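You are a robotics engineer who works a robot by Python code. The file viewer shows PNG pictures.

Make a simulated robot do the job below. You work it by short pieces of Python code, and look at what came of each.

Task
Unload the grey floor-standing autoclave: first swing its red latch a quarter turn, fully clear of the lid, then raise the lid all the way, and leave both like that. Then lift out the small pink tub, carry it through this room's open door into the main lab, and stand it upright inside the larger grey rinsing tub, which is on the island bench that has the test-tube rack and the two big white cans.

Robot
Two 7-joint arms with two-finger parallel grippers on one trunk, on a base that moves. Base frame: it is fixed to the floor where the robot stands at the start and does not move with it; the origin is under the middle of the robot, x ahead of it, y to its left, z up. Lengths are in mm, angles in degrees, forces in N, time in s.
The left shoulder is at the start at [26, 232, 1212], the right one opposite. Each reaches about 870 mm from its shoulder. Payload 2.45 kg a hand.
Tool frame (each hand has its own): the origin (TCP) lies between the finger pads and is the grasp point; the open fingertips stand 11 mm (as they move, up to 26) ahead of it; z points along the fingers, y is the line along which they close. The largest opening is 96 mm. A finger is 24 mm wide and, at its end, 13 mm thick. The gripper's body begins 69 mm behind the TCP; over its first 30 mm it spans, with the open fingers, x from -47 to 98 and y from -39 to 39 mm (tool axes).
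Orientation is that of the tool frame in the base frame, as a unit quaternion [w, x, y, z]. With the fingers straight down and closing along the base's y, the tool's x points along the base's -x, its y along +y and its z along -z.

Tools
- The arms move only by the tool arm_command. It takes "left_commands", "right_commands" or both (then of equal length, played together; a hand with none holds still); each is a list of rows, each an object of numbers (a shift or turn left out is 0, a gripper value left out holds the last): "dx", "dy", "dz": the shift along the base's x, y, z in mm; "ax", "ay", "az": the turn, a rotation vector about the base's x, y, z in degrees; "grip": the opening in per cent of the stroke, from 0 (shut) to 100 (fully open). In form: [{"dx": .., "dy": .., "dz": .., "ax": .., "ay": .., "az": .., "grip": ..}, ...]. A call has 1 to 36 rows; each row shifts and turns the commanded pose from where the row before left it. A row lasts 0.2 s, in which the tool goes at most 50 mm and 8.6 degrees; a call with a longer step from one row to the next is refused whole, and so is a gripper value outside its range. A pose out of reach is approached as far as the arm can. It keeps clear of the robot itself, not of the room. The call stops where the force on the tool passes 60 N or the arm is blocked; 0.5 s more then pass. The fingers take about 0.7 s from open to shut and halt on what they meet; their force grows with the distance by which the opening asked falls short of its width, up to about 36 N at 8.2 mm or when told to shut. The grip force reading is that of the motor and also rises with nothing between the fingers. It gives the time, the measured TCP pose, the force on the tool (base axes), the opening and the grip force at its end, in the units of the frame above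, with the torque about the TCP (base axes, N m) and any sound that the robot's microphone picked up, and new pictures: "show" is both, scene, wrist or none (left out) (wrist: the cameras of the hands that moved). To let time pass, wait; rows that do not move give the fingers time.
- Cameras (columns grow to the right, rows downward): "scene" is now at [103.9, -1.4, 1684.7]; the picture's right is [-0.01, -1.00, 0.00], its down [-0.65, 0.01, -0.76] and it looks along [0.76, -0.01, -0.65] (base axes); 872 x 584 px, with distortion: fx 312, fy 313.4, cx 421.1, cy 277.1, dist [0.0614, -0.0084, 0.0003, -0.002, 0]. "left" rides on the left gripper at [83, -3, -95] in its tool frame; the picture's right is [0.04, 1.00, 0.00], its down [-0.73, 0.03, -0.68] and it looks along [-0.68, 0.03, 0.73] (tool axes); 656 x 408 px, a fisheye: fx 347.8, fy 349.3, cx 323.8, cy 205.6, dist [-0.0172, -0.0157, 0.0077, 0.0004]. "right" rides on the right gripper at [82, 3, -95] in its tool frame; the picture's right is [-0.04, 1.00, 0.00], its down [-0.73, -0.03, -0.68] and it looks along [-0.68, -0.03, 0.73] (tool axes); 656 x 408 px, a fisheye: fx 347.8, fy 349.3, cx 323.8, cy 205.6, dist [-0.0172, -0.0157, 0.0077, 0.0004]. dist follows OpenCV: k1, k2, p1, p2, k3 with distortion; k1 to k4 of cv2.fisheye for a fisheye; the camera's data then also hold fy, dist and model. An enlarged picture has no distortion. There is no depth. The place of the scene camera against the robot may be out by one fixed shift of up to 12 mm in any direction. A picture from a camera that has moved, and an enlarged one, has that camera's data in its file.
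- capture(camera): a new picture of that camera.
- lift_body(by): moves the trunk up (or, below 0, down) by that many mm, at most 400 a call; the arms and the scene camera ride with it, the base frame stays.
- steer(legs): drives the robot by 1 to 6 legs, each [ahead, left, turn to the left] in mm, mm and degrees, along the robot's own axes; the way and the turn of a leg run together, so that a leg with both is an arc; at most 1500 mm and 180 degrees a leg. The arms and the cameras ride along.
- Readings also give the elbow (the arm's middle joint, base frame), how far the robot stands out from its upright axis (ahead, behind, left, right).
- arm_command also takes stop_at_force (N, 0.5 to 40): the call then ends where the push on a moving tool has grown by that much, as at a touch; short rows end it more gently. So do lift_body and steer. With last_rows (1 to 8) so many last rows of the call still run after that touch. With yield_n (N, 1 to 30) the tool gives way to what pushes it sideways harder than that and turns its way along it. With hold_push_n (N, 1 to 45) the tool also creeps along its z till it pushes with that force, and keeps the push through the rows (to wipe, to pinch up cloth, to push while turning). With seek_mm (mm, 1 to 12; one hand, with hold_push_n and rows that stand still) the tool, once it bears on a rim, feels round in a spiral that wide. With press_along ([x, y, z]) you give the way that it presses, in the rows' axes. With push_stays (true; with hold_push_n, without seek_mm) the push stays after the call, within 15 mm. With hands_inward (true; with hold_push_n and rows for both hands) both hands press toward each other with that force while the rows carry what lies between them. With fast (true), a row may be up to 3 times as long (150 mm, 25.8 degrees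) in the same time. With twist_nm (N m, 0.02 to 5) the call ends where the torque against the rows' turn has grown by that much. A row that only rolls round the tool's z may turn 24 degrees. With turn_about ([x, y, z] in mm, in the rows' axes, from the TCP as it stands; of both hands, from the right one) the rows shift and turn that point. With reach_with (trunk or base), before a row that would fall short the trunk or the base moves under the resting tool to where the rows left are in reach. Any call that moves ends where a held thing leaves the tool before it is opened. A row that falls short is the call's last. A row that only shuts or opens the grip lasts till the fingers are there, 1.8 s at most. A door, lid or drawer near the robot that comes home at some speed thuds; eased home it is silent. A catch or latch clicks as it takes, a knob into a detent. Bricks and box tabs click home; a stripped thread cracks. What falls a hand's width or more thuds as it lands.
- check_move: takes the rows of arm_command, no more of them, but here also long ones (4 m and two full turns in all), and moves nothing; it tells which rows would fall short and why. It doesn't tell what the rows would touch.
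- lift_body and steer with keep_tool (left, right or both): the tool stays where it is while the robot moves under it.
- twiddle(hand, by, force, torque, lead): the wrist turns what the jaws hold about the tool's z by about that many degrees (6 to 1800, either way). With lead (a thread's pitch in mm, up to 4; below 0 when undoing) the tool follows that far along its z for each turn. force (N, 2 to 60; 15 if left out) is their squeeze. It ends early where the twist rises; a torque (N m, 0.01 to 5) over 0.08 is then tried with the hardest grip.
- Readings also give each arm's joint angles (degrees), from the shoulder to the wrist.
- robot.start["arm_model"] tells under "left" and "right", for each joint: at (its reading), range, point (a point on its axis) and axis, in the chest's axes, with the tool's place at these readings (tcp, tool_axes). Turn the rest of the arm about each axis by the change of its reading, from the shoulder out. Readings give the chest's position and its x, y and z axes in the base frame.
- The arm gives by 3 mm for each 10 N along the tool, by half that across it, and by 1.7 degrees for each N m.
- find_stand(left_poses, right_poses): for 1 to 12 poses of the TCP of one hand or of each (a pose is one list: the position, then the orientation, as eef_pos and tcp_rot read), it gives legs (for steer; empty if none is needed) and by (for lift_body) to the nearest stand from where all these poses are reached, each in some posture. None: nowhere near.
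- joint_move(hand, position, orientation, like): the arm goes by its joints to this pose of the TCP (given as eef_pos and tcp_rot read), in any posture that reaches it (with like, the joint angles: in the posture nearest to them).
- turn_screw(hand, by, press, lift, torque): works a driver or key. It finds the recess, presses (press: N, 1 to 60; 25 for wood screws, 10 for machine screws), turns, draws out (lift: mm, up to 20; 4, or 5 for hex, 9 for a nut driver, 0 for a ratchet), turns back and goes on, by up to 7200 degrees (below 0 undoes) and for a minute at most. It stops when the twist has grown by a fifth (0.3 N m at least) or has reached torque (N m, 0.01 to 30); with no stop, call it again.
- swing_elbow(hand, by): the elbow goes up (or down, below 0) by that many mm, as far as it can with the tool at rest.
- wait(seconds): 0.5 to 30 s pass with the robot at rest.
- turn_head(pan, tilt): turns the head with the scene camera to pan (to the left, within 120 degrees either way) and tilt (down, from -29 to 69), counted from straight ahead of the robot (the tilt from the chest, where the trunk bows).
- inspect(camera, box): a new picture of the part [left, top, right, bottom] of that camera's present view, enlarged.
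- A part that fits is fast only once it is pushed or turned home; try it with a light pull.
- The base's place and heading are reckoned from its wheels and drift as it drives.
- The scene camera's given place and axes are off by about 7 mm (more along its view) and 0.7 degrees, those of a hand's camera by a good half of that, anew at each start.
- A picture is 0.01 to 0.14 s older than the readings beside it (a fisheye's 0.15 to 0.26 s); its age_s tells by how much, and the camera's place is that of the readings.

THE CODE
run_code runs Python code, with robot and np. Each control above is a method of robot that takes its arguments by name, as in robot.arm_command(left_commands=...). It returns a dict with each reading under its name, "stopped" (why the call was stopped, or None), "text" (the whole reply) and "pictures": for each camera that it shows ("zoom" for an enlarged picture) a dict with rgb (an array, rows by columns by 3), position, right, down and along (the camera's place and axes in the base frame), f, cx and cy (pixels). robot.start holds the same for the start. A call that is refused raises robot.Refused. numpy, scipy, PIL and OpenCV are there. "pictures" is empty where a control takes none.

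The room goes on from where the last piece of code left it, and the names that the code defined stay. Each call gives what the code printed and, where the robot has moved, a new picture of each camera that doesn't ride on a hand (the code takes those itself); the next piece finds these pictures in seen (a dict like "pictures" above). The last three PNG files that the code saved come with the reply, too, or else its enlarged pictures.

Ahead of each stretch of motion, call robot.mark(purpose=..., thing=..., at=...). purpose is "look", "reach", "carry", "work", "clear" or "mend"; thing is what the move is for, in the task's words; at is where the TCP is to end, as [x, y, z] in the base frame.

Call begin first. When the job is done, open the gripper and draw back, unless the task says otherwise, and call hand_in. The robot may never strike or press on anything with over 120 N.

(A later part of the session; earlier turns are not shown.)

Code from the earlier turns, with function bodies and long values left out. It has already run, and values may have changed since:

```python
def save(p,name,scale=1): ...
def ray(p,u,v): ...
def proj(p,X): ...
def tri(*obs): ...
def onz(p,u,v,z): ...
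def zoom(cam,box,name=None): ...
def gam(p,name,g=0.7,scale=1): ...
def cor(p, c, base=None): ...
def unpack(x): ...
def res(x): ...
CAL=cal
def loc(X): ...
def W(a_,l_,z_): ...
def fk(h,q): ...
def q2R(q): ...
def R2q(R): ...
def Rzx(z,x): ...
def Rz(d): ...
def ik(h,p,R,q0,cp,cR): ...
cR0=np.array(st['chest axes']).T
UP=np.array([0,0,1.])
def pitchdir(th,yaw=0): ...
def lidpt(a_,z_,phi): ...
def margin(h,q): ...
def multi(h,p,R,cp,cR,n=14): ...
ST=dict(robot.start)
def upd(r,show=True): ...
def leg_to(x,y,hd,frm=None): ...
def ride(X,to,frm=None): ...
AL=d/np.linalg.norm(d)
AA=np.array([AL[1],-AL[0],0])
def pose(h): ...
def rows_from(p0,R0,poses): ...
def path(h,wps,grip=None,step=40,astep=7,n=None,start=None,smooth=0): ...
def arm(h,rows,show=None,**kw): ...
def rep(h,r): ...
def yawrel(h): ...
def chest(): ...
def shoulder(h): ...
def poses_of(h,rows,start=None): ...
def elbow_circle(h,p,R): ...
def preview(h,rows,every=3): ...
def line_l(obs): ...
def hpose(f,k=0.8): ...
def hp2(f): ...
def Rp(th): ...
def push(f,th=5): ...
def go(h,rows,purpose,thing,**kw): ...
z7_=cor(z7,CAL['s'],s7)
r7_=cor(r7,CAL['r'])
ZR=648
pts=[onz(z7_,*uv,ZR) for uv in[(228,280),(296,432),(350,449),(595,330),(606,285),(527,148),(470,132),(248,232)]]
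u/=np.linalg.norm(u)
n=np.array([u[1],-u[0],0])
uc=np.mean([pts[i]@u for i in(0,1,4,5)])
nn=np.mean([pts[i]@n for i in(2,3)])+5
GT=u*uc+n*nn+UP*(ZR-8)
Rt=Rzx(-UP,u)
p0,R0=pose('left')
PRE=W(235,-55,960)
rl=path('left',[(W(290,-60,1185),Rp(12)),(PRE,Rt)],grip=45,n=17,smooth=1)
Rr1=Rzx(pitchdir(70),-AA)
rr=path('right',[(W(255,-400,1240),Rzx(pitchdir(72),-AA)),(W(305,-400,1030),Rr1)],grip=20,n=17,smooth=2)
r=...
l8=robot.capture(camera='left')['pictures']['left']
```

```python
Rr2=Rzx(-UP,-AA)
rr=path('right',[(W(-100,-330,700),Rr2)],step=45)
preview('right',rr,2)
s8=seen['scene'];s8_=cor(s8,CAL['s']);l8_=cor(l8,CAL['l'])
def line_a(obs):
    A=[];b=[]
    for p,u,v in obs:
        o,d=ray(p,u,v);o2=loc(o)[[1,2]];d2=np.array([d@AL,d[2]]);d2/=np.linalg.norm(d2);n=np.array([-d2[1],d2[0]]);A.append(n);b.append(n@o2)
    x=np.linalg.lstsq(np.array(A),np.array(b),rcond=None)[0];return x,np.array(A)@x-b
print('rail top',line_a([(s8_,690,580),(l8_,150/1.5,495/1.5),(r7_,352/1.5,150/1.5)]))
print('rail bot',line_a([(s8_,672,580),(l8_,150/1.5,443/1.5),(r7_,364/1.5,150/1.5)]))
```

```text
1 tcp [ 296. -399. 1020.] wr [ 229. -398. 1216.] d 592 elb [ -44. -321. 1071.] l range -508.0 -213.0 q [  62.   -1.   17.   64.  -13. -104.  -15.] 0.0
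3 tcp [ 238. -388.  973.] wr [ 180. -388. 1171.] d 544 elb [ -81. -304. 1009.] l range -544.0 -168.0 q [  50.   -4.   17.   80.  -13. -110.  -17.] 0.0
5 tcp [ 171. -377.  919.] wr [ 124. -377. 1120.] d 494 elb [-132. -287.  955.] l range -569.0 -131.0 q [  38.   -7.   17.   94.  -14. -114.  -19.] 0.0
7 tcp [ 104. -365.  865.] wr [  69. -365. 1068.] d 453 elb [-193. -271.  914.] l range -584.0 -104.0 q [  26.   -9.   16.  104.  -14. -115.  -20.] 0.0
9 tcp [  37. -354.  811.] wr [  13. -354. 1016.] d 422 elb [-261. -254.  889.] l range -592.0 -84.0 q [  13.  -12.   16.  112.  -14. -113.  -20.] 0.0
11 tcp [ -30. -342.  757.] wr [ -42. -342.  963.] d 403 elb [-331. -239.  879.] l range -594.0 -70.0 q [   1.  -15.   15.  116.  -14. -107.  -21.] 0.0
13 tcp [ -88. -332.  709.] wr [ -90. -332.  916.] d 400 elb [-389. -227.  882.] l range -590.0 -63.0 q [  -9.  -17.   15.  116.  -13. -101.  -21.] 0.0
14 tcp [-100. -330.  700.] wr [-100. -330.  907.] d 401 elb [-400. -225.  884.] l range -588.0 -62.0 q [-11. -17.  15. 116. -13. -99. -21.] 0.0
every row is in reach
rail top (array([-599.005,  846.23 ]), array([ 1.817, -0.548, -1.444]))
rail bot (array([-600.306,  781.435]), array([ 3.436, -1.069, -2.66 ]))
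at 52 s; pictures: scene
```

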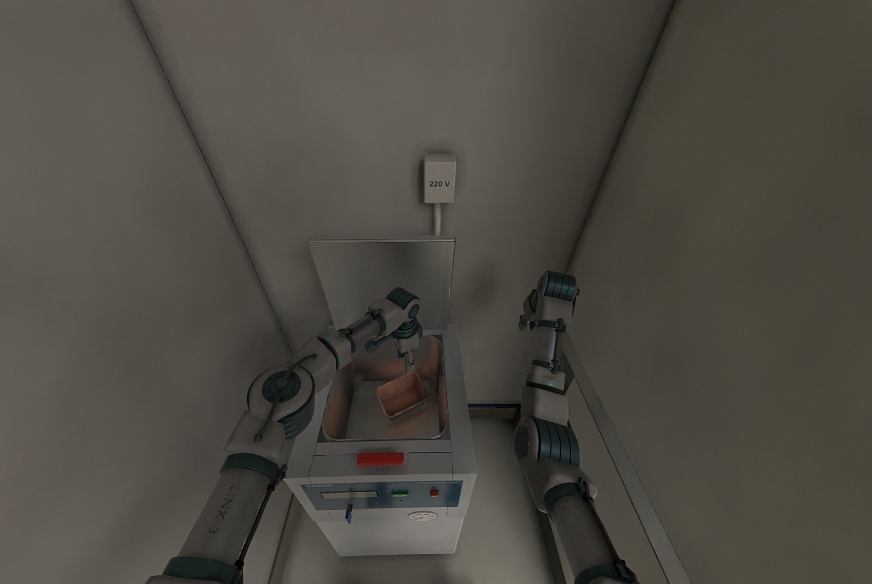

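```python
rr=path('right',[(W(0,-375,765),Rzx(pitchdir(84),-AA)),(W(-130,-330,680),Rr2)],step=45,smooth=2)
r=go('right',rr,'clear','right arm, tucked in for the turn and the door');print(loc(r['right_elbow']),r['stands out'])
robot.mark(purpose='look',thing='room to turn and the open door',at=r['left_eef_pos'])
r=upd(robot.turn_head(pan=-110,tilt=35),False);s9=r['pictures']['scene'];gam(s9,'za.png',scale=1.5)
```

```text
right stopped: None | pos [401.4, -227.1, 679.1] loc [-130.9 -330.9  679.1] rot [0.004, 0.232, 0.973, 0.0] F [-0.1, -0.2, 0.2] M [-0.01, 0.0, -0.03] w 19.2 0.0 q [-18.3, -9.0, 8.7, 117.4, -5.3, -95.8, -11.5] elbow [150.4, -29.0, 883.6]
  > right joints allow a turn about the tool's z of: [30.0, -240.0]
  > stops so far: 1
[-444.169 -267.083  883.6  ] [687.0, 298.0, 292.0, 297.0]
at 58 s; pictures: scene, za.png
```

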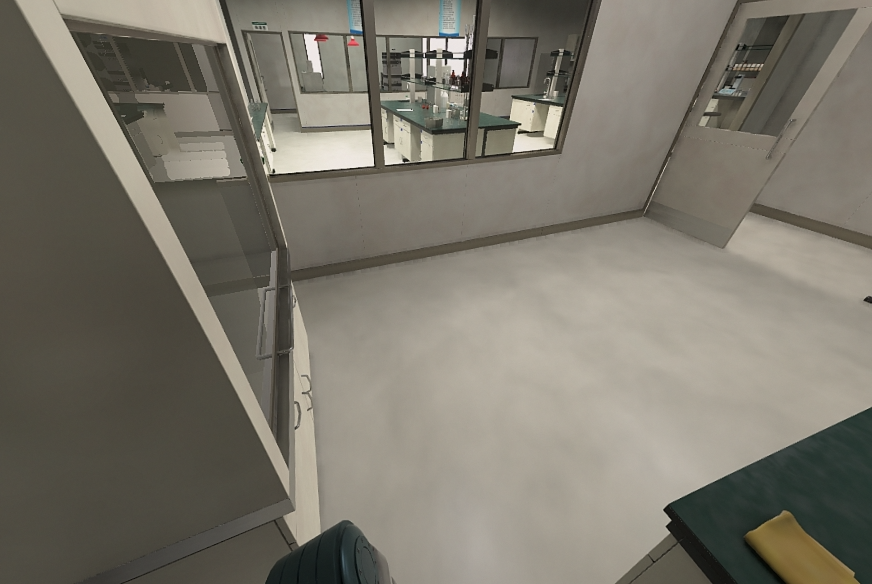

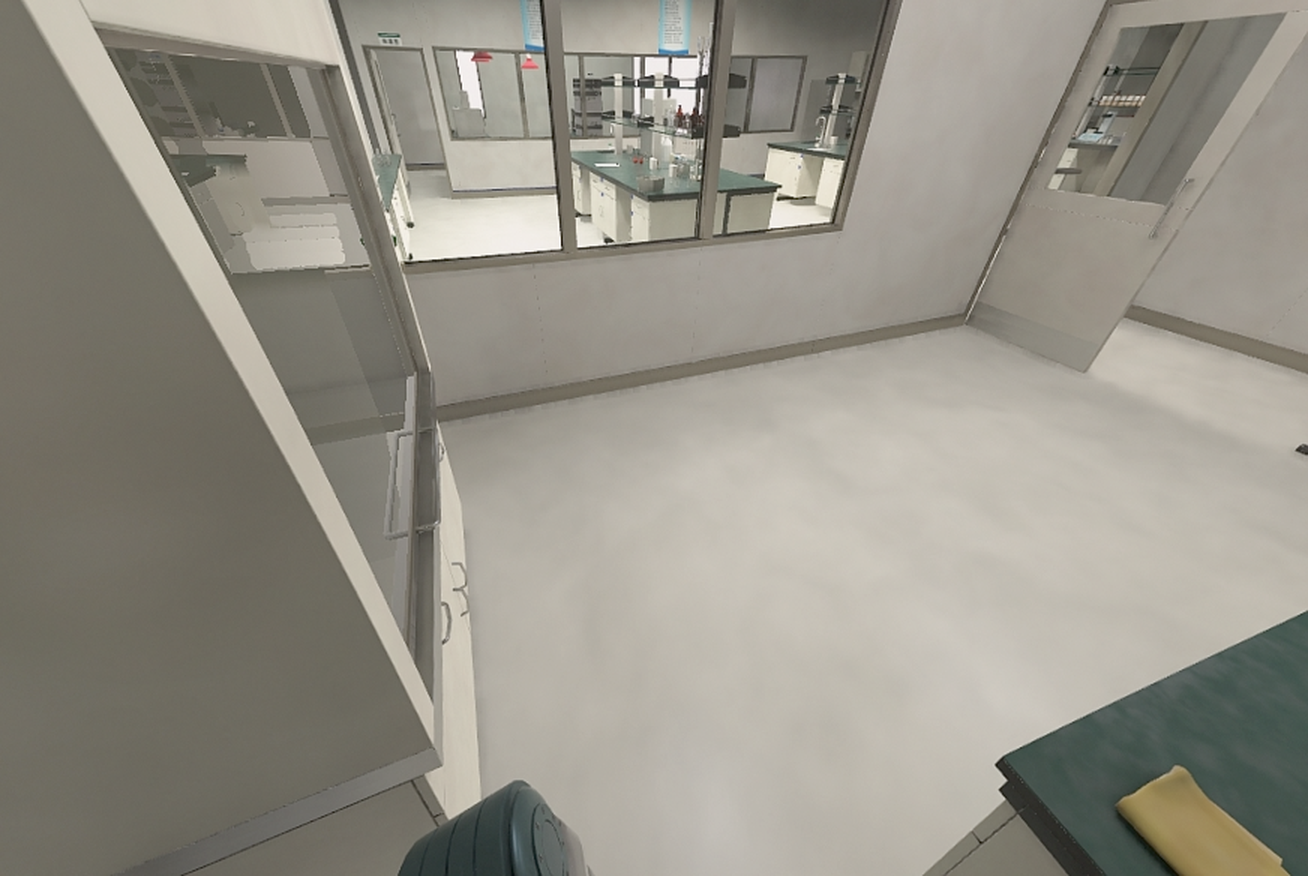

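```python
s9_=cor(s9,CAL['s'])
print('cam',loc(s9_['position']))
for n,uv,z in[('hood corner',(294,511),781),('hood corner top',(289,499),846),('hood floor',(320,530),100),('hood far',(294,282),0),('wall',(470,250),0),('wall end',(644,216),0),('door free',(724,248),0),('far wall',(751,212),0),('far wall2',(871,248),0),('bench corner',(664,508),850),('bench edge',(871,408),850),('bench corner900',(664,508),900),('chair',(865,300),30)]:
    print(n,loc(onz(s9_,*uv,z)).round())
z9a=zoom('scene',[370,55,530,170]);gam(z9a,'za.png',g=1)
z9b=zoom('scene',[620,0,872,260]);gam(z9b,'zb.png')
z9c=zoom('scene',[600,380,872,584]);gam(z9c,'zc.png')
```

```text
cam [-426.558 -185.418 1696.912]
hood corner [-246. -593.  781.]
hood corner top [-248. -592.  846.]
hood floor [-210. -791.  100.]
hood far [ -119. -2793.     0.]
wall [-1918. -2782.     0.]
wall end [-4386. -2806.    -0.]
door free [-4421. -1918.     0.]
far wall [-5678. -2434.     0.]
far wall2 [-5717. -1441.     0.]
bench corner [-1049.  -294.   850.]
bench edge [-1823.  -297.   850.]
bench corner900 [-1012.  -287.   900.]
chair [-4454.  -963.    30.]
at 58 s; pictures: za.png, zb.png, zc.png
```

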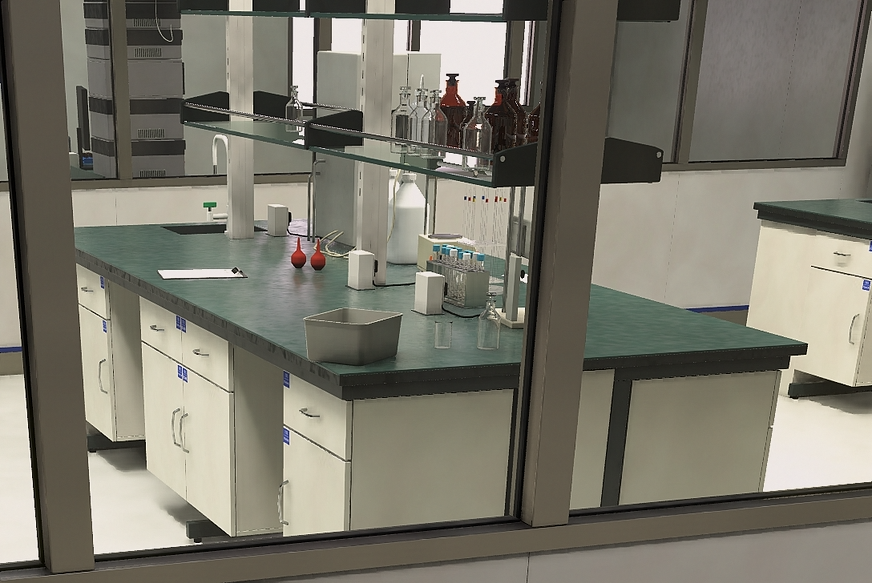

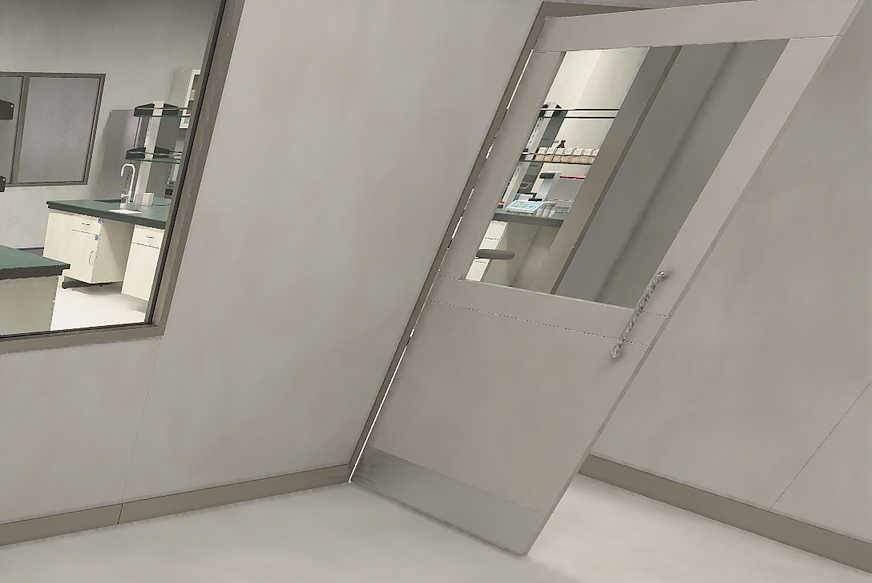

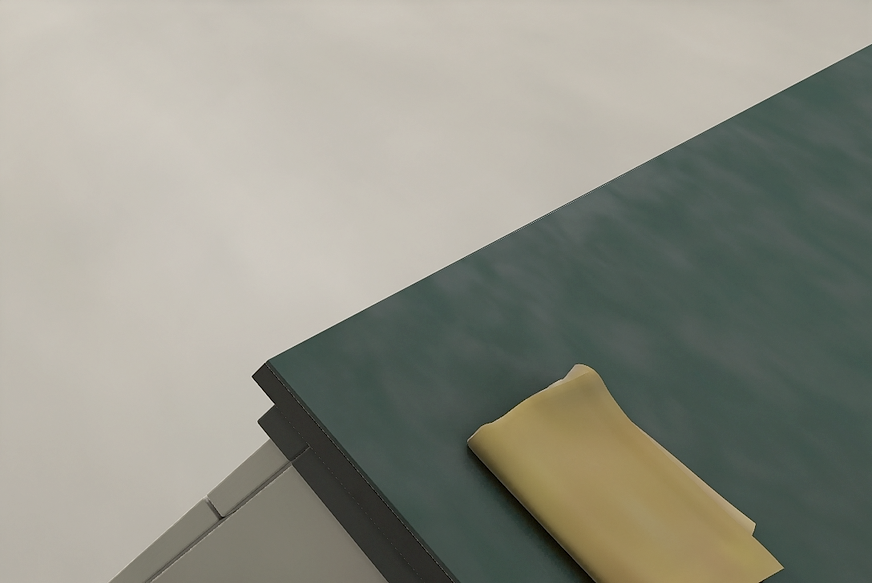

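```python
z9a_=cor(z9a,CAL['s'],s9)
for z in(800,850,900): print(z,[loc(onz(z9a_,*uv,z)).round()[:2] for uv in[(340,374),(806,344),(352,355),(75,228)]])
robot.mark(purpose='look',thing='small pink tub',at=ST['left_eef_pos'])
r=upd(robot.turn_head(pan=20,tilt=60),False);s10=r['pictures']['scene'];gam(s10,'za.png',scale=1.5)
r10=robot.capture(camera='right')['pictures']['right'];gam(r10,'zb.png',scale=1.5)
```

```text
800 [array([-2286., -4930.]), array([-3817., -4909.]), array([-2427., -5194.]), array([-2403., -8569.])]
850 [array([-2182., -4665.]), array([-3628., -4646.]), array([-2315., -4915.]), array([-2293., -8102.])]
900 [array([-2078., -4401.]), array([-3439., -4382.]), array([-2204., -4636.]), array([-2182., -7634.])]
at 61 s; pictures: scene, za.png, zb.png
```

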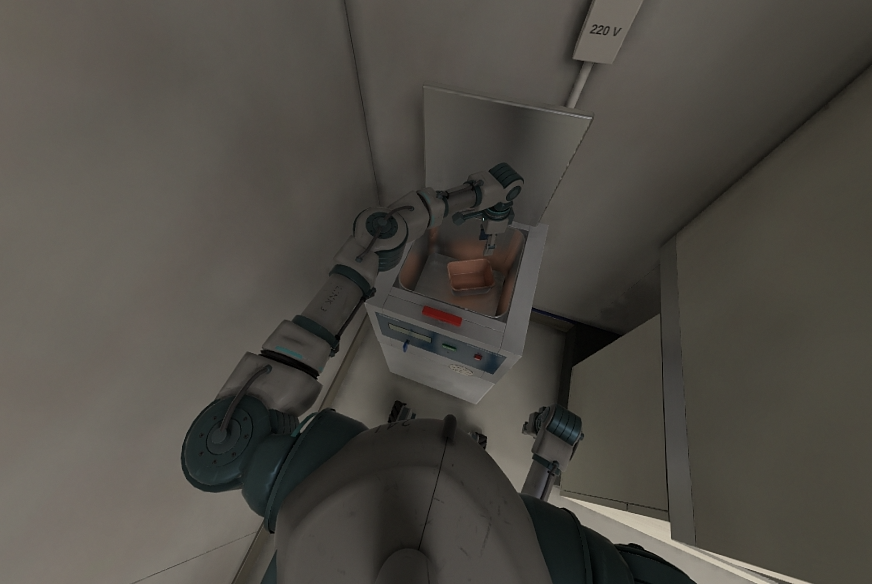

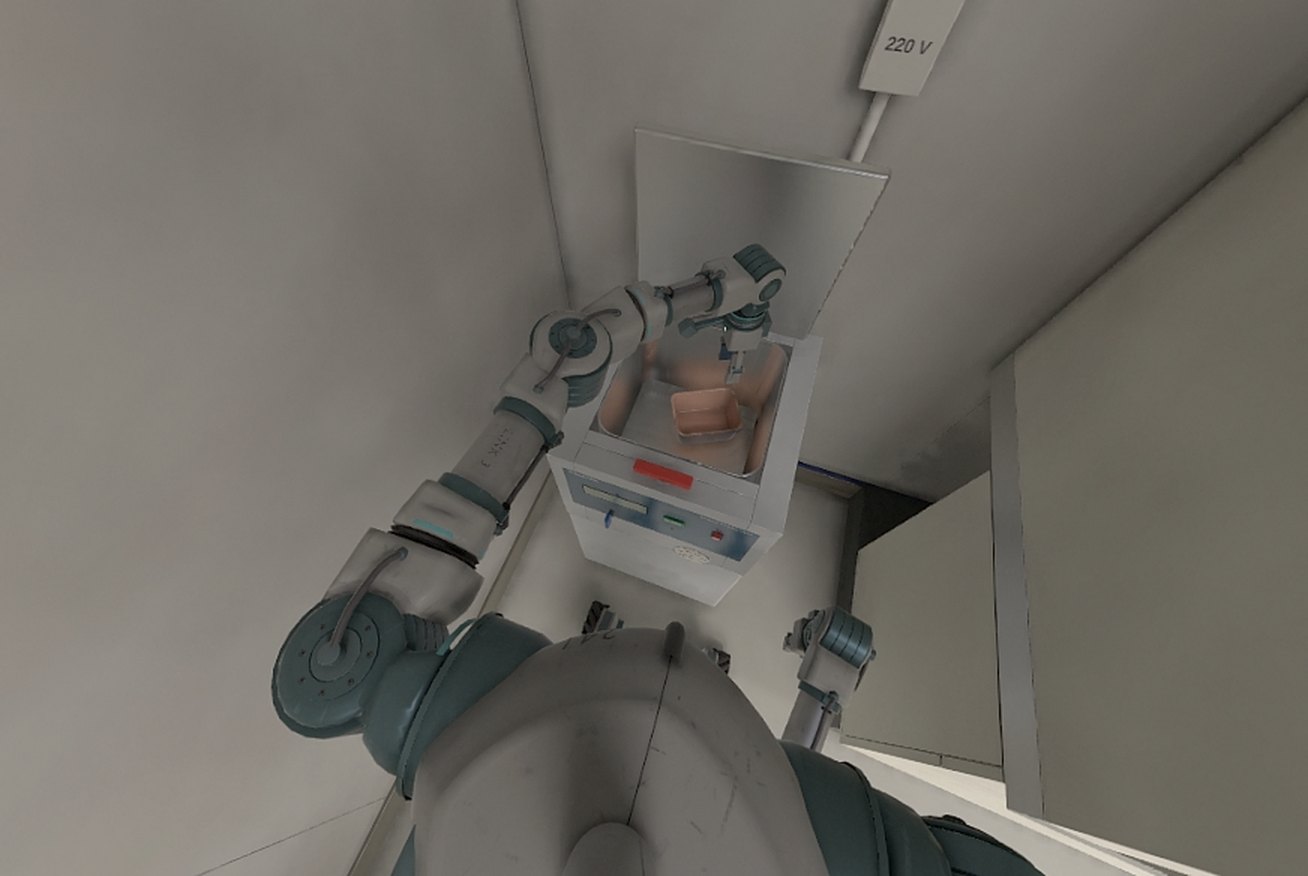

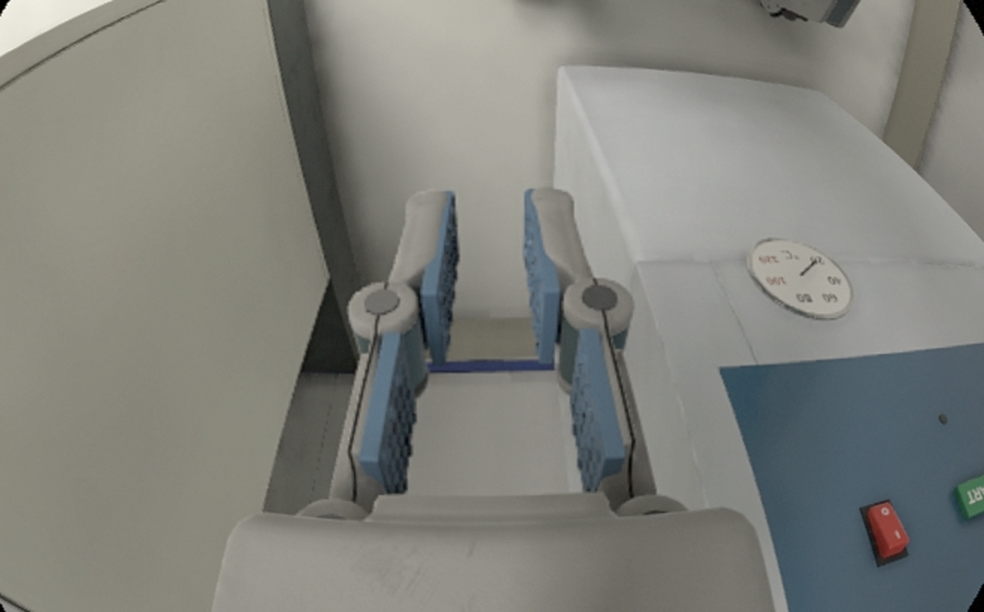

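```python
s10_=cor(s10,CAL['s'])
def rloc():
    x,y,h=ST['robot x, y, heading'];return np.r_[loc([x,y,0])[:2],(h-np.degrees(np.arctan2(AA[1],AA[0]))+180)%360-180]
print(rloc())
for uv in[(593,601),(608,605),(731,656)]: print(loc(onz(s10_,uv[0]/1.5,uv[1]/1.5,50))[:2]-rloc()[:2])
print('auto bottom',loc(onz(s10_,584/1.5,557/1.5,30)),loc(onz(s10_,714/1.5,606/1.5,30)))
YAW=np.degrees(np.arctan2(AA[1],AA[0]))
def corners(a_,l_,h,L=290,Wd=235): return [np.array([a_,l_])+(Rz(h)@[sx*L,sy*Wd,0])[:2] for sx,sy in[(1,1),(1,-1),(-1,-1),(-1,1)]]
for sa,sl,h,dz in[(-382,-116,-32,0),(-400,-120,-32,-100),(-400,-130,-35,-60),(-390,-130,-20,-150),(-400,-130,-30,-120)]:
    cR=Rz(YAW+h)@cR0;cp=W(sa,sl,1211+dz)+Rz(YAW+h)@[8,0,0]
    q=np.array(ST['left_joint angles'])
    print(sa,sl,h,dz,np.round(corners(sa,sl,h)[0]),'rhand',(np.array([sa,sl])+(Rz(h)@[251,-245,0])[:2]).round())
    for z in(957,800,640):
        q,e,pts=ik('left',[GT[0],GT[1],z],Rt,q,cp,cR);print('   ',z,q.round(),round(e,1),loc(pts[3]).round(),loc(pts[5]).round())
```

```text
[-381.609  -86.234    0.065]
[260.967 226.974]
[266.374 177.479]
[ 263.99 -223.33]
auto bottom [ -1.222 225.555  30.   ] [   2.29  -228.415   30.   ]
-382 -116 -32 0 [-12. -70.] rhand [-299. -457.]
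    957 [  97.   59. -106.   88.   93.  -79.   -3.] 0.0 [  80.  199. 1224.] [ 262.  -55. 1164.]
    800 [  81.   52. -110.   77.   90.  -61.   -5.] 0.0 [  88.  163. 1159.] [ 262.  -55. 1007.]
    640 [  61.   36. -106.   46.   96.  -48.  -20.] 0.0 [  67.   86. 1054.] [262. -55. 847.]
-400 -120 -32 -100 [-30. -74.] rhand [-317. -461.]
    957 [ 106.   58. -103.   83.   98.  -91.   -7.] 0.0 [  60.  191. 1157.] [ 262.  -55. 1164.]
    800 [  91.   56. -107.   81.   93.  -73.   -7.] 0.0 [  68.  179. 1100.] [ 262.  -55. 1007.]
    640 [  73.   46. -108.   63.   93.  -56.  -13.] 0.0 [  69.  128. 1021.] [262. -55. 847.]
-400 -130 -35 -60 [ -28. -104.] rhand [-335. -475.]
    957 [ 102.   65. -103.   87.   95.  -87.   -6.] 0.0 [  63.  193. 1178.] [ 262.  -55. 1164.]
    800 [  87.   61. -108.   82.   91.  -68.   -7.] 0.0 [  73.  171. 1126.] [ 262.  -55. 1007.]
    640 [  68.   48. -108.   60.   94.  -52.  -15.] 0.0 [  73.  110. 1042.] [262. -55. 847.]
-390 -130 -20 -150 [-37.  -8.] rhand [-238. -446.]
    957 [ 108.   39. -102.   70.  102.  -94.  -13.] 0.0 [  36.  167. 1138.] [ 262.  -55. 1164.]
    800 [  95.   40. -105.   72.   97.  -78.  -12.] 0.0 [  44.  168. 1069.] [ 262.  -55. 1007.]
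    640 [  79.   33. -108.   58.   94.  -64.  -17.] 0.0 [ 44. 130. 986.] [262. -55. 847.]
-400 -130 -30 -120 [-31. -71.] rhand [-305. -468.]
    957 [ 107.   56. -102.   81.   99.  -92.   -9.] 0.0 [  53.  184. 1146.] [ 262.  -55. 1164.]
    800 [  93.   55. -107.   80.   93.  -75.   -8.] 0.0 [  60.  177. 1088.] [ 262.  -55. 1007.]
    640 [  76.   46. -108.   64.   93.  -58.  -13.] 0.0 [  63.  131. 1011.] [262. -55. 847.]
at 61 s; pictures: none, as the robot has not moved
```

```python
def leg_loc(a_,l_,h,frm=None):
    f=rloc() if frm is None else frm
    return leg_to(a_,l_,h,frm=f)
robot.mark(purpose='reach',thing='small pink tub',at=ST['left_eef_pos'])
lg=leg_loc(-394,-138,-35);print(lg)
r=upd(robot.steer(legs=[lg],keep_tool='left'),False);rep('left',r);print(rloc(),loc(r['left_elbow']),loc(r['right_eef_pos']))
s11=r['pictures']['scene']
l11=robot.capture(camera='left')['pictures']['left'];gam(l11,'za.png',scale=1.5)
uv=proj(s11,W(260,0,750))[0];print(uv)
z11=zoom('scene',[int(uv[0]-120),int(uv[1]-85),int(uv[0]+120),int(uv[1]+85)]);gam(z11,'zb.png')
```

```text
[3.7770910819692918, -53.93595488328342, -35.065002094492456]
left stopped: None | pos [864.1, -144.7, 956.4] loc [245.2 -49.  956.4] rot [-0.001, 0.704, 0.71, -0.003] F [-0.4, -0.4, 0.1] M [-0.04, -0.02, 0.02] w 43.9 0.1 q [100.1, 67.3, -109.3, 93.0, 93.0, -78.4, -3.6] elbow [809.1, 165.2, 1226.2]
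  > stops so far: 1
[-395.644 -139.681  -34.435] [  56.504  202.944 1226.2  ] [-326.784 -482.5    679.4  ]
[332.527 276.123]
at 66 s; pictures: scene, za.png, zb.png
```

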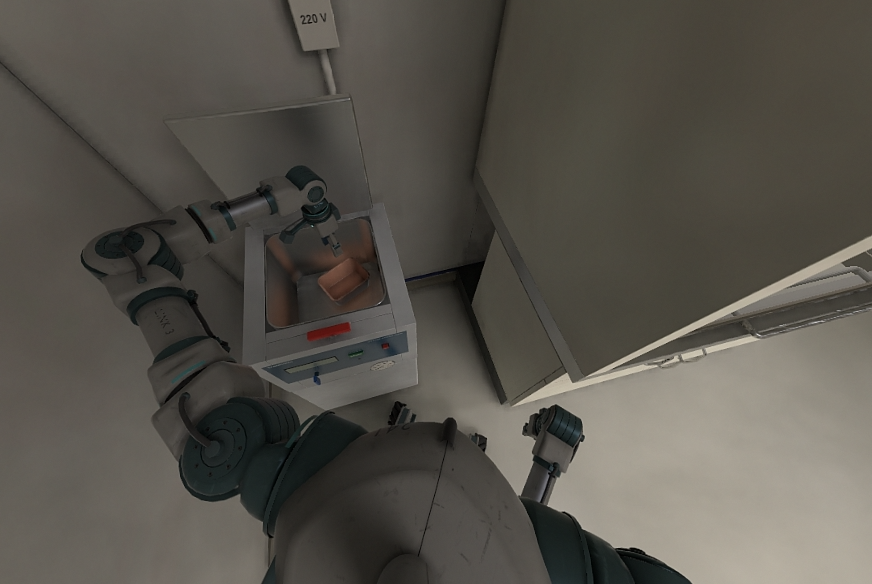

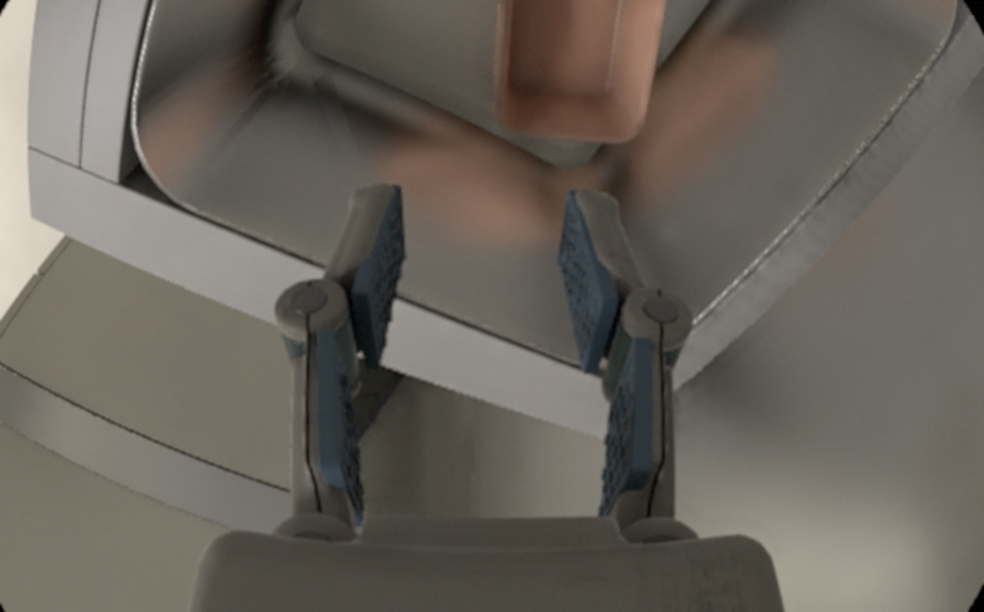

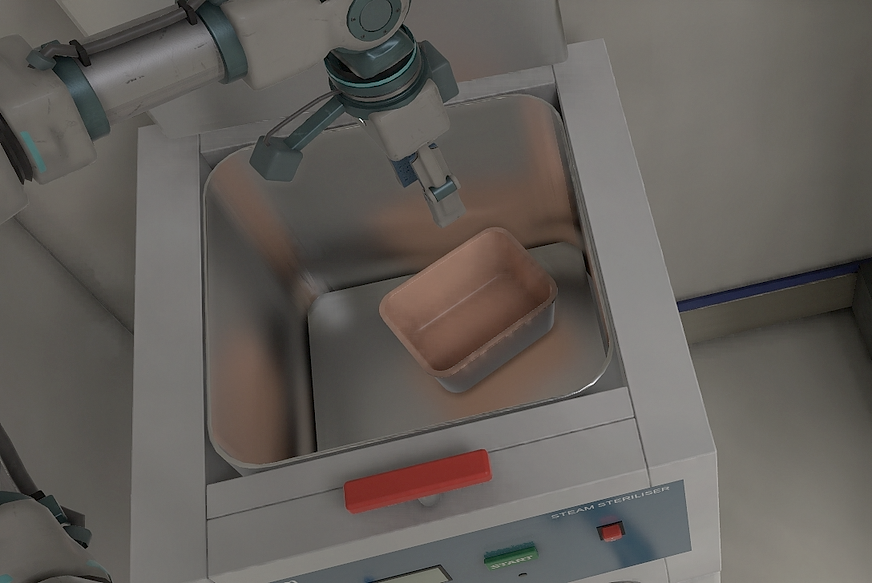

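```python
l11_=cor(l11,CAL['l'])
print([onz(l11_,u_/1.5,v_/1.5,ZR).round(1) for u_,v_ in[(498,20),(496,100),(570,139),(655,70)]])
rows=path('left',[(np.array([875,-155,730]),Rt)],step=35)
preview('left',rows+[dict(dz=-50),dict(dz=-50)])
r=go('left',rows,'reach','small pink tub');print(loc(r['left_elbow']))
l12=robot.capture(camera='left')['pictures']['left'];gam(l12,'za.png',scale=1.5)
```

```text
[array([ 872.9, -144.8,  648. ]), array([ 874.8, -212.3,  648. ]), array([ 938.8, -243.4,  648. ]), array([1001. , -173.2,  648. ])]
1 tcp [246. -49. 945.] wr [ 247.  -48. 1152.] d 505 elb [  60.  200. 1223.] l range -216.0 205.0 q [  98.   66. -110.   91.   93.  -77.   -4.] 0.0
4 tcp [251. -51. 859.] wr [ 252.  -50. 1066.] d 528 elb [  71.  177. 1195.] l range -203.0 190.0 q [  89.   62. -112.   85.   91.  -66.   -6.] 0.0
7 tcp [257. -53. 765.] wr [257. -52. 971.] d 567 elb [  78.  140. 1151.] l range -176.0 161.0 q [  78.   54. -113.   73.   92.  -55.   -9.] 0.0
10 tcp [260. -53. 680.] wr [260. -53. 887.] d 610 elb [  72.   98. 1095.] l range -134.0 120.0 q [  67.   45. -112.   56.   97.  -48.  -17.] 0.0
11 tcp [260. -53. 630.] wr [260. -53. 837.] d 639 elb [  57.   64. 1052.] l range -94.0 81.0 q [  59.   38. -108.   42.  102.  -46.  -26.] 0.0
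every row is in reach
left stopped: None | pos [873.9, -156.7, 730.3] loc [259.3 -55.3 730.3] rot [-0.001, 0.707, 0.707, 0.0] F [0.0, -0.3, -1.0] M [0.03, 0.0, 0.03] w 43.9 0.1 q [74.7, 51.7, -113.8, 68.7, 93.4, -51.9, -10.8] elbow [790.3, 84.8, 1136.7]
  > left joints allow a turn about the tool's z of: [160.0, -180.0]
  > stops so far: 1
[  75.925  122.692 1136.7  ]
at 69 s; pictures: scene, za.png
```

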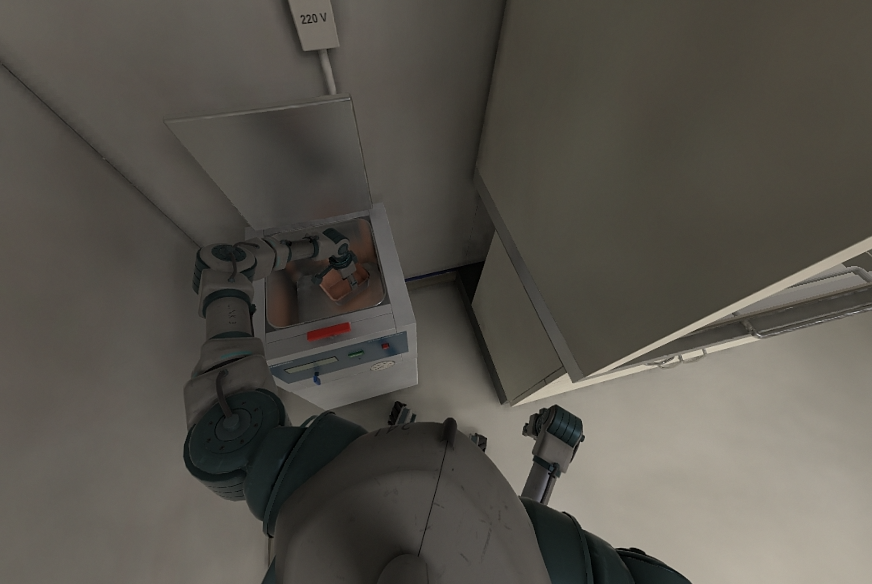

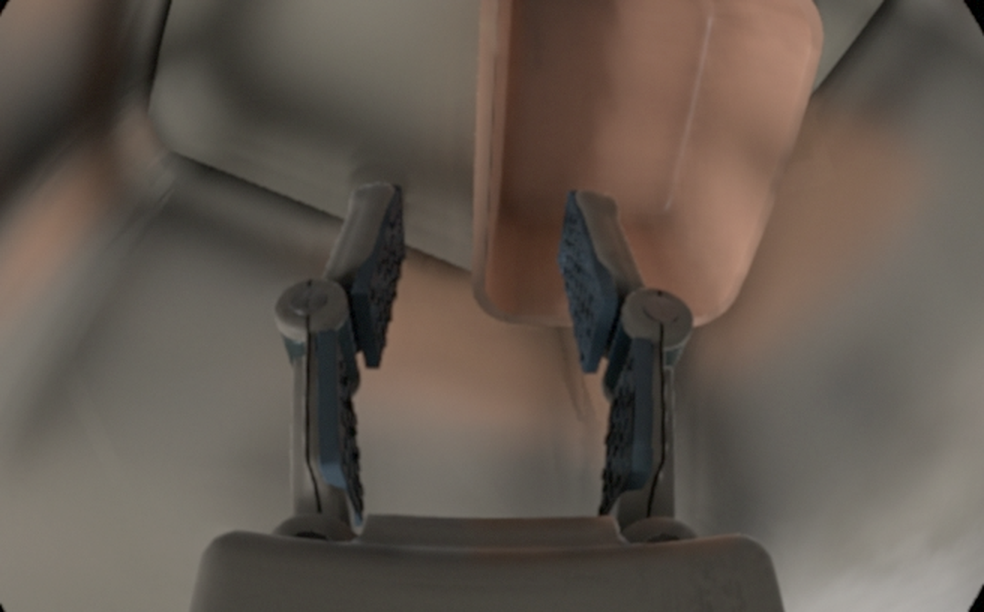

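```python
l12_=cor(l12,CAL['l'])
for z in(640,648,656):
    print(z,[onz(l12_,u_/1.5,v_/1.5,z)[:2].round(1) for u_,v_ in[(480,20),(498,20),(473,270),(485,270),(545,326),(798,140),(755,255)]])
    print('   ',[onz(l11_,u_/1.5,v_/1.5,z)[:2].round(1) for u_,v_ in[(498,20),(496,100),(570,139),(655,70)]])
```

```text
640 [array([ 871.2, -112. ]), array([ 877.3, -111.8]), array([ 871.3, -223.5]), array([ 876.8, -223.4]), array([ 908.1, -258.1]), array([1008.7, -144.5]), array([1008. , -207.7])]
    [array([ 873.1, -146.4]), array([ 875.1, -215.2]), array([ 940.3, -246.9]), array([1003.8, -175.3])]
648 [array([ 871.1, -110.4]), array([ 877.1, -110.2]), array([ 871.3, -217.1]), array([ 876.5, -216.9]), array([ 906.4, -250.2]), array([1002.7, -141.5]), array([1002., -202.])]
    [array([ 872.9, -144.8]), array([ 874.8, -212.3]), array([ 938.8, -243.4]), array([1001. , -173.2])]
656 [array([ 871.1, -108.8]), array([ 876.8, -108.6]), array([ 871.3, -210.7]), array([ 876.2, -210.5]), array([ 904.8, -242.3]), array([ 996.7, -138.5]), array([ 996. , -196.2])]
    [array([ 872.6, -143.2]), array([ 874.5, -209.3]), array([ 937.2, -239.8]), array([ 998.2, -171. ])]
at 69 s; pictures: none, as the robot has not moved
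```

```python
GT=np.array([875.5,-161,642.])
rows=path('left',[(GT-[0.7,1,0],Rt)],step=28)+[dict(grip=0)]
r=go('left',rows,'reach','small pink tub')
l13=robot.capture(camera='left')['pictures']['left'];gam(l13,'za.png',scale=1.5)
```

```text
left stopped: None | pos [876.6, -161.9, 646.3] loc [264.1 -58.7 646.3] rot [0.011, 0.705, 0.709, 0.011] F [0.3, 2.1, 8.4] M [0.05, -1.02, -0.03] w 3.6 33.2 q [62.3, 40.9, -109.6, 48.9, 96.5, -45.7, -18.7] elbow [758.6, 46.2, 1067.4]
  > left joints allow a turn about the tool's z of: [150.0, -200.0]
  > stops so far: 1
at 72 s; pictures: scene, za.png
```

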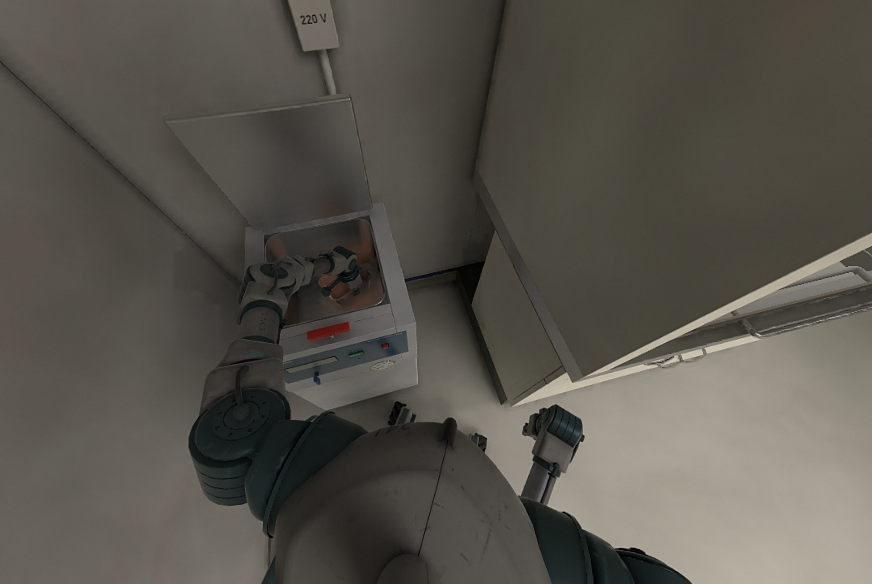

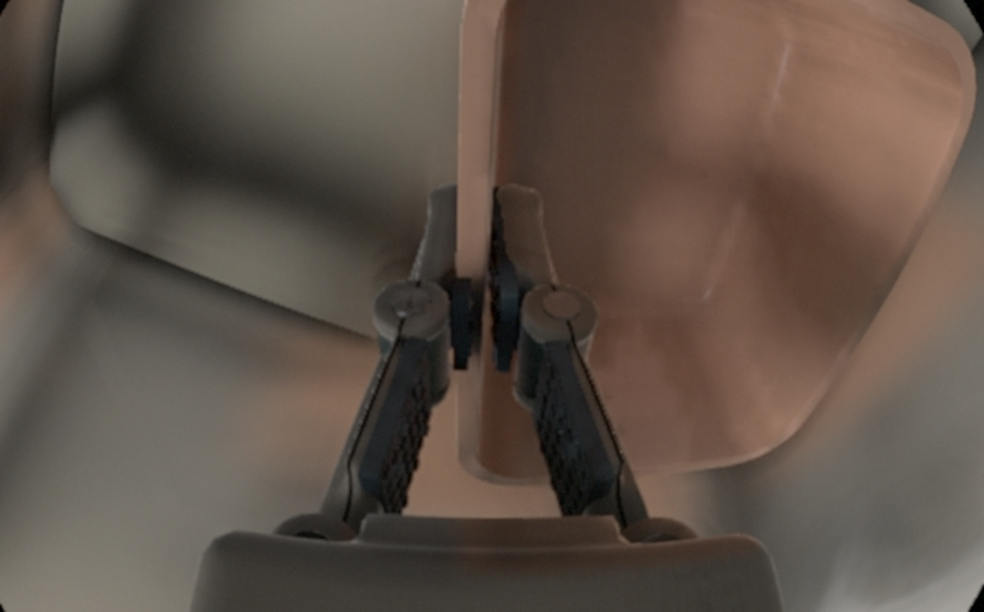

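```python
rows=path('left',[(W(258,-57,668),Rt),(W(215,-45,740),Rt),(W(185,-45,1015),Rt)],step=30,smooth=1,start=(GT,Rt))
preview('left',rows,4)
r=go('left',rows+[{},{}],'carry','small pink tub');print(loc(r['left_elbow']))
l14=robot.capture(camera='left')['pictures']['left'];gam(l14,'za.png',scale=1.5)
s14=robot.capture(camera='scene')['pictures']['scene']
z14=zoom('scene',[220,170,440,350]);gam(z14,'zb.png')
```

```text
1 tcp [261. -58. 659.] wr [256. -61. 866.] d 621 elb [  66.   82. 1078.] l range -125.0 103.0 q [  64.   42. -110.   52.   96.  -47.  -17.] 0.0
5 tcp [217. -46. 754.] wr [212. -49. 961.] d 533 elb [  69.  162. 1151.] l range -200.0 188.0 q [  77.   58. -114.   84.   83.  -53.    1.] 0.0
9 tcp [203. -45. 870.] wr [ 197.  -48. 1077.] d 474 elb [  54.  209. 1198.] l range -233.0 221.0 q [  90.   68. -111.   99.   84.  -68.    5.] 0.0
13 tcp [190. -45. 985.] wr [ 184.  -48. 1192.] d 442 elb [  39.  233. 1228.] l range -248.0 234.0 q [ 101.   73. -105.  107.   89.  -84.    6.] 0.0
15 tcp [ 186.  -45. 1019.] wr [ 181.  -48. 1226.] d 438 elb [  37.  236. 1236.] l range -249.0 236.0 q [ 104.   73. -104.  108.   91.  -88.    6.] 0.0
every row is in reach
left stopped: None | pos [810.2, -115.1, 1015.1] loc [ 183.7  -46.8 1015.1] rot [0.0, 0.706, 0.708, -0.002] F [-0.1, -0.6, -0.7] M [0.0, 0.05, -0.03] w 2.9 33.0 q [106.7, 73.7, -106.0, 108.4, 93.5, -87.2, 5.2] elbow [807.8, 203.3, 1235.6]
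  > left joints allow a turn about the tool's z of: [170.0, -160.0]
  > stops so far: 1
[  38.185  236.377 1235.6  ]
at 75 s; pictures: scene, za.png, zb.png
```

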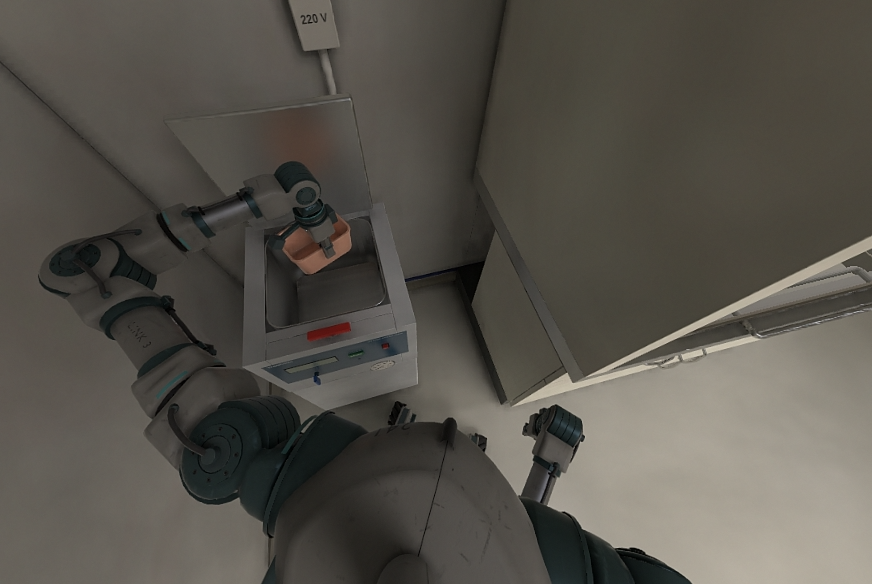

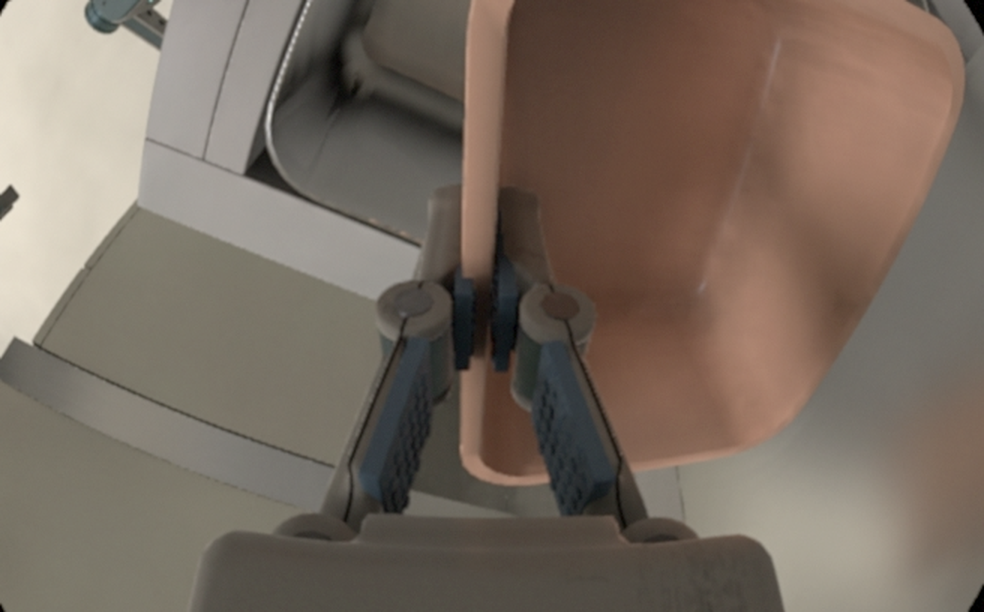

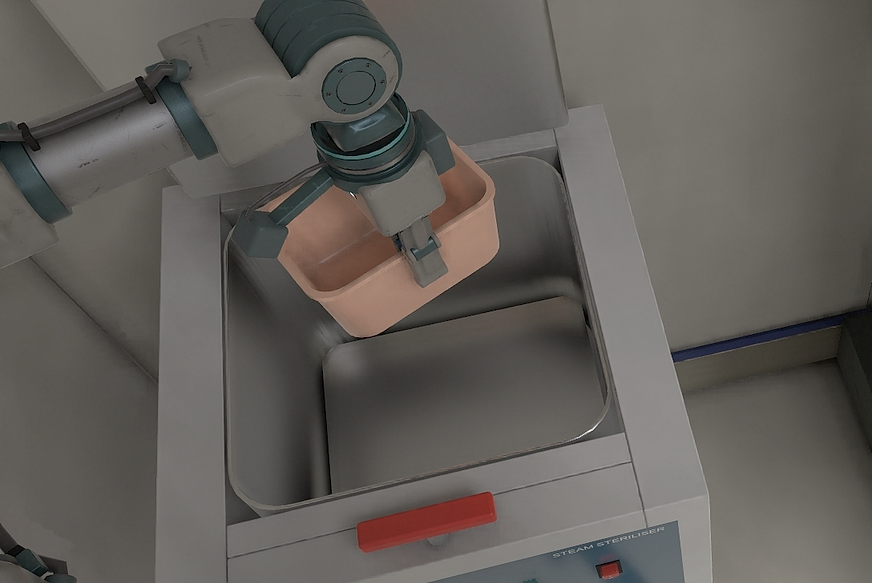

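```python
def RW(x,y,z):
    X,Y,H=ST['robot x, y, heading'];return Rz(H)@[x,y,0]+[X,Y,z]
def RD(d): return Rz(ST['robot x, y, heading'][2]+d)@[1,0,0]
def rob(P):
    X,Y,H=ST['robot x, y, heading'];return Rz(-H)@(np.array(P,float)-[X,Y,0])
Rc=Rzx(-UP,RD(90))
rows=path('left',[(RW(290,-40,1000),Rc)],step=35)
preview('left',rows,3)
cp,cR=chest();q=np.array(ST['left_joint angles'])
for p,R in poses_of('left',rows): q,e,pts=ik('left',p,R,q,cp,cR)
print(rob(pts[3]),rob(ST['right_eef_pos']))
```

```text
1 tcp [ 175.  -54. 1015.] wr [ 175.  -53. 1221.] d 434 elb [  38.  234. 1238.] l range -253.0 234.0 q [ 106.   73. -106.  109.   94.  -86.    5.] 0.0
4 tcp [ 105. -110. 1012.] wr [ 105. -110. 1218.] d 384 elb [  55.  204. 1245.] l range -289.0 205.0 q [ 105.   67. -106.  120.   93.  -85.   10.] 0.0
7 tcp [  28. -171. 1009.] wr [  28. -171. 1215.] d 349 elb [  80.  141. 1254.] l range -301.0 143.0 q [ 104.   55. -105.  127.   93.  -82.   16.] 0.0
10 tcp [ -49. -233. 1005.] wr [ -49. -232. 1212.] d 340 elb [  93.   48. 1262.] l range -282.0 51.0 q [ 103.   40. -103.  129.   93.  -81.   20.] 0.0
13 tcp [-125. -294. 1002.] wr [-125. -294. 1209.] d 358 elb [  78.  -56. 1264.] l range -243.0 -53.0 q [ 101.   22. -100.  125.   94.  -80.   21.] 0.0
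16 tcp [-179. -337. 1000.] wr [-179. -337. 1207.] d 386 elb [  50. -123. 1261.] l range -217.0 -121.0 q [100.  10. -99. 119.  94. -80.  18.] 0.0
every row is in reach
[ 358.322  265.938 1261.172] [ 251.787 -244.434  679.6  ]
at 75 s; pictures: scene
```

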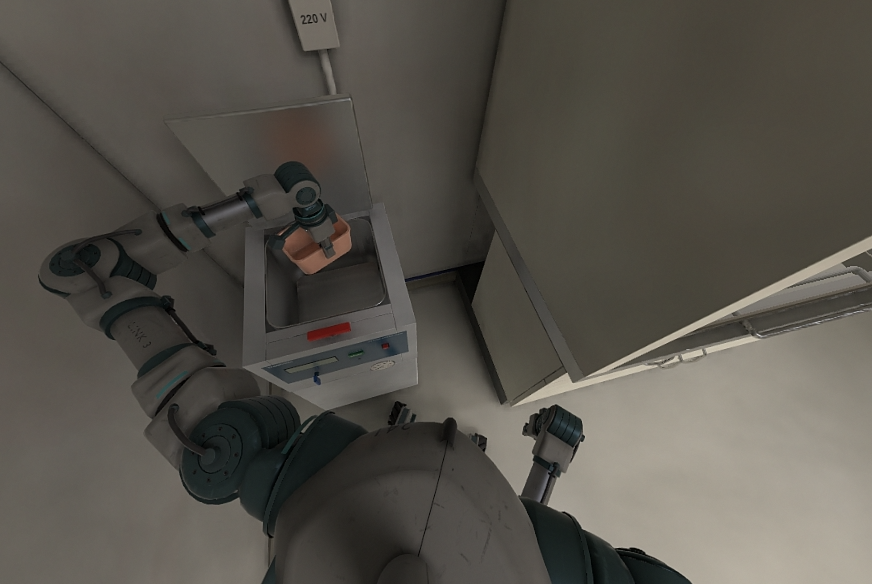

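```python
rows=path('left',[(RW(280,-60,1010),Rc)],step=38)
r=go('left',rows,'carry','small pink tub');print(rob(r['left_elbow']),r['stands out'])
def body():
    e=rob(ST['left_elbow']);t=rob(ST['left_eef_pos']);rh=rob(ST['right_eef_pos']);re=rob(ST['right_elbow'])
    B=[(266,230,0),(266,-230,0),(-298,230,0),(-298,-230,0),(-298,0,0),(0,230,0),(0,-230,0),(-150,230,0),(-150,-230,0),(23,232,65),(23,-232,65),(e[0],e[1],70),((e[0]+23)/2,(e[1]+232)/2,60),(t[0]+125,t[1]+83,0),(t[0]+125,t[1]-83,0),(rh[0],rh[1],55),(re[0],re[1],70),(130,-225,55)]
    return np.array(B,float)
def run_legs(legs,frm):
    p=np.array(frm,float);out=[p.copy()]
    for f,s,t in legs:
        N=40
        for i in range(N):
            p[:2]+=(Rz(p[2]+t/N/2)@[f/N,s/N,0])[:2];p[2]+=t/N;out.append(p.copy())
    return np.array(out)
def plan(wps,frm=None):
    f=rloc() if frm is None else frm;legs=[]
    for w in wps: legs.append(leg_to(*w,frm=f));f=w
    return legs
def clearance(legs,obs,frm=None):
    tr=run_legs(legs,rloc() if frm is None else frm);B=body()
    for n,(a0,a1,l0_,l1_) in obs.items():
        best=(1e9,)
        for k,p in enumerate(tr):
            X=B[:,:2]@Rz(p[2])[:2,:2].T+p[:2]
            d=np.hypot(np.maximum(0,np.maximum(a0-X[:,0],X[:,0]-a1)),np.maximum(0,np.maximum(l0_-X[:,1],X[:,1]-l1_)))-B[:,2]
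            if d.min()<best[0]: best=(round(d.min()),p.round(),B[d.argmin()].round())
        print(n,*best)
OBS={'autoclave':(0,460,-228,228),'hood':(-265,540,-2200,-592),'bench':(-4000,-1020,-310,440),'leftwall':(-6000,540,430,500)}
wps=[(-600,-130,-72),(-650,-430,-104),(-1150,-1250,-140)]
legs=plan(wps);print(np.round(legs));clearance(legs,OBS)
```

```text
left stopped: None | pos [334.3, -212.0, 1009.4] loc [-197.6 -347.7 1009.4] rot [0.002, 0.968, 0.249, 0.0] F [0.0, -1.3, 0.0] M [0.02, 0.01, 0.01] w 2.9 32.7 q [102.0, 6.7, -97.5, 119.2, 95.8, -79.7, 21.4] elbow [640.7, -134.9, 1272.5]
  > left joints allow a turn about the tool's z of: [190.0, -150.0]
  > stops so far: 1
[ 360.977  246.031 1272.5  ] [437.0, 293.0, 310.0, 297.0]
[[-132. -161.  -38.]
 [ 302.  -61.  -32.]
 [ 976.   11.  -36.]]
autoclave -70 [-396. -140.  -34.] [361. 246.  70.]
hood -17 [-598. -238.  -83.] [361. 246.  70.]
bench 99 [-650. -430. -104.] [  23. -232.   65.]
leftwall 205 [-580. -137.  -68.] [-298.  230.    0.]
at 79 s; pictures: scene
```

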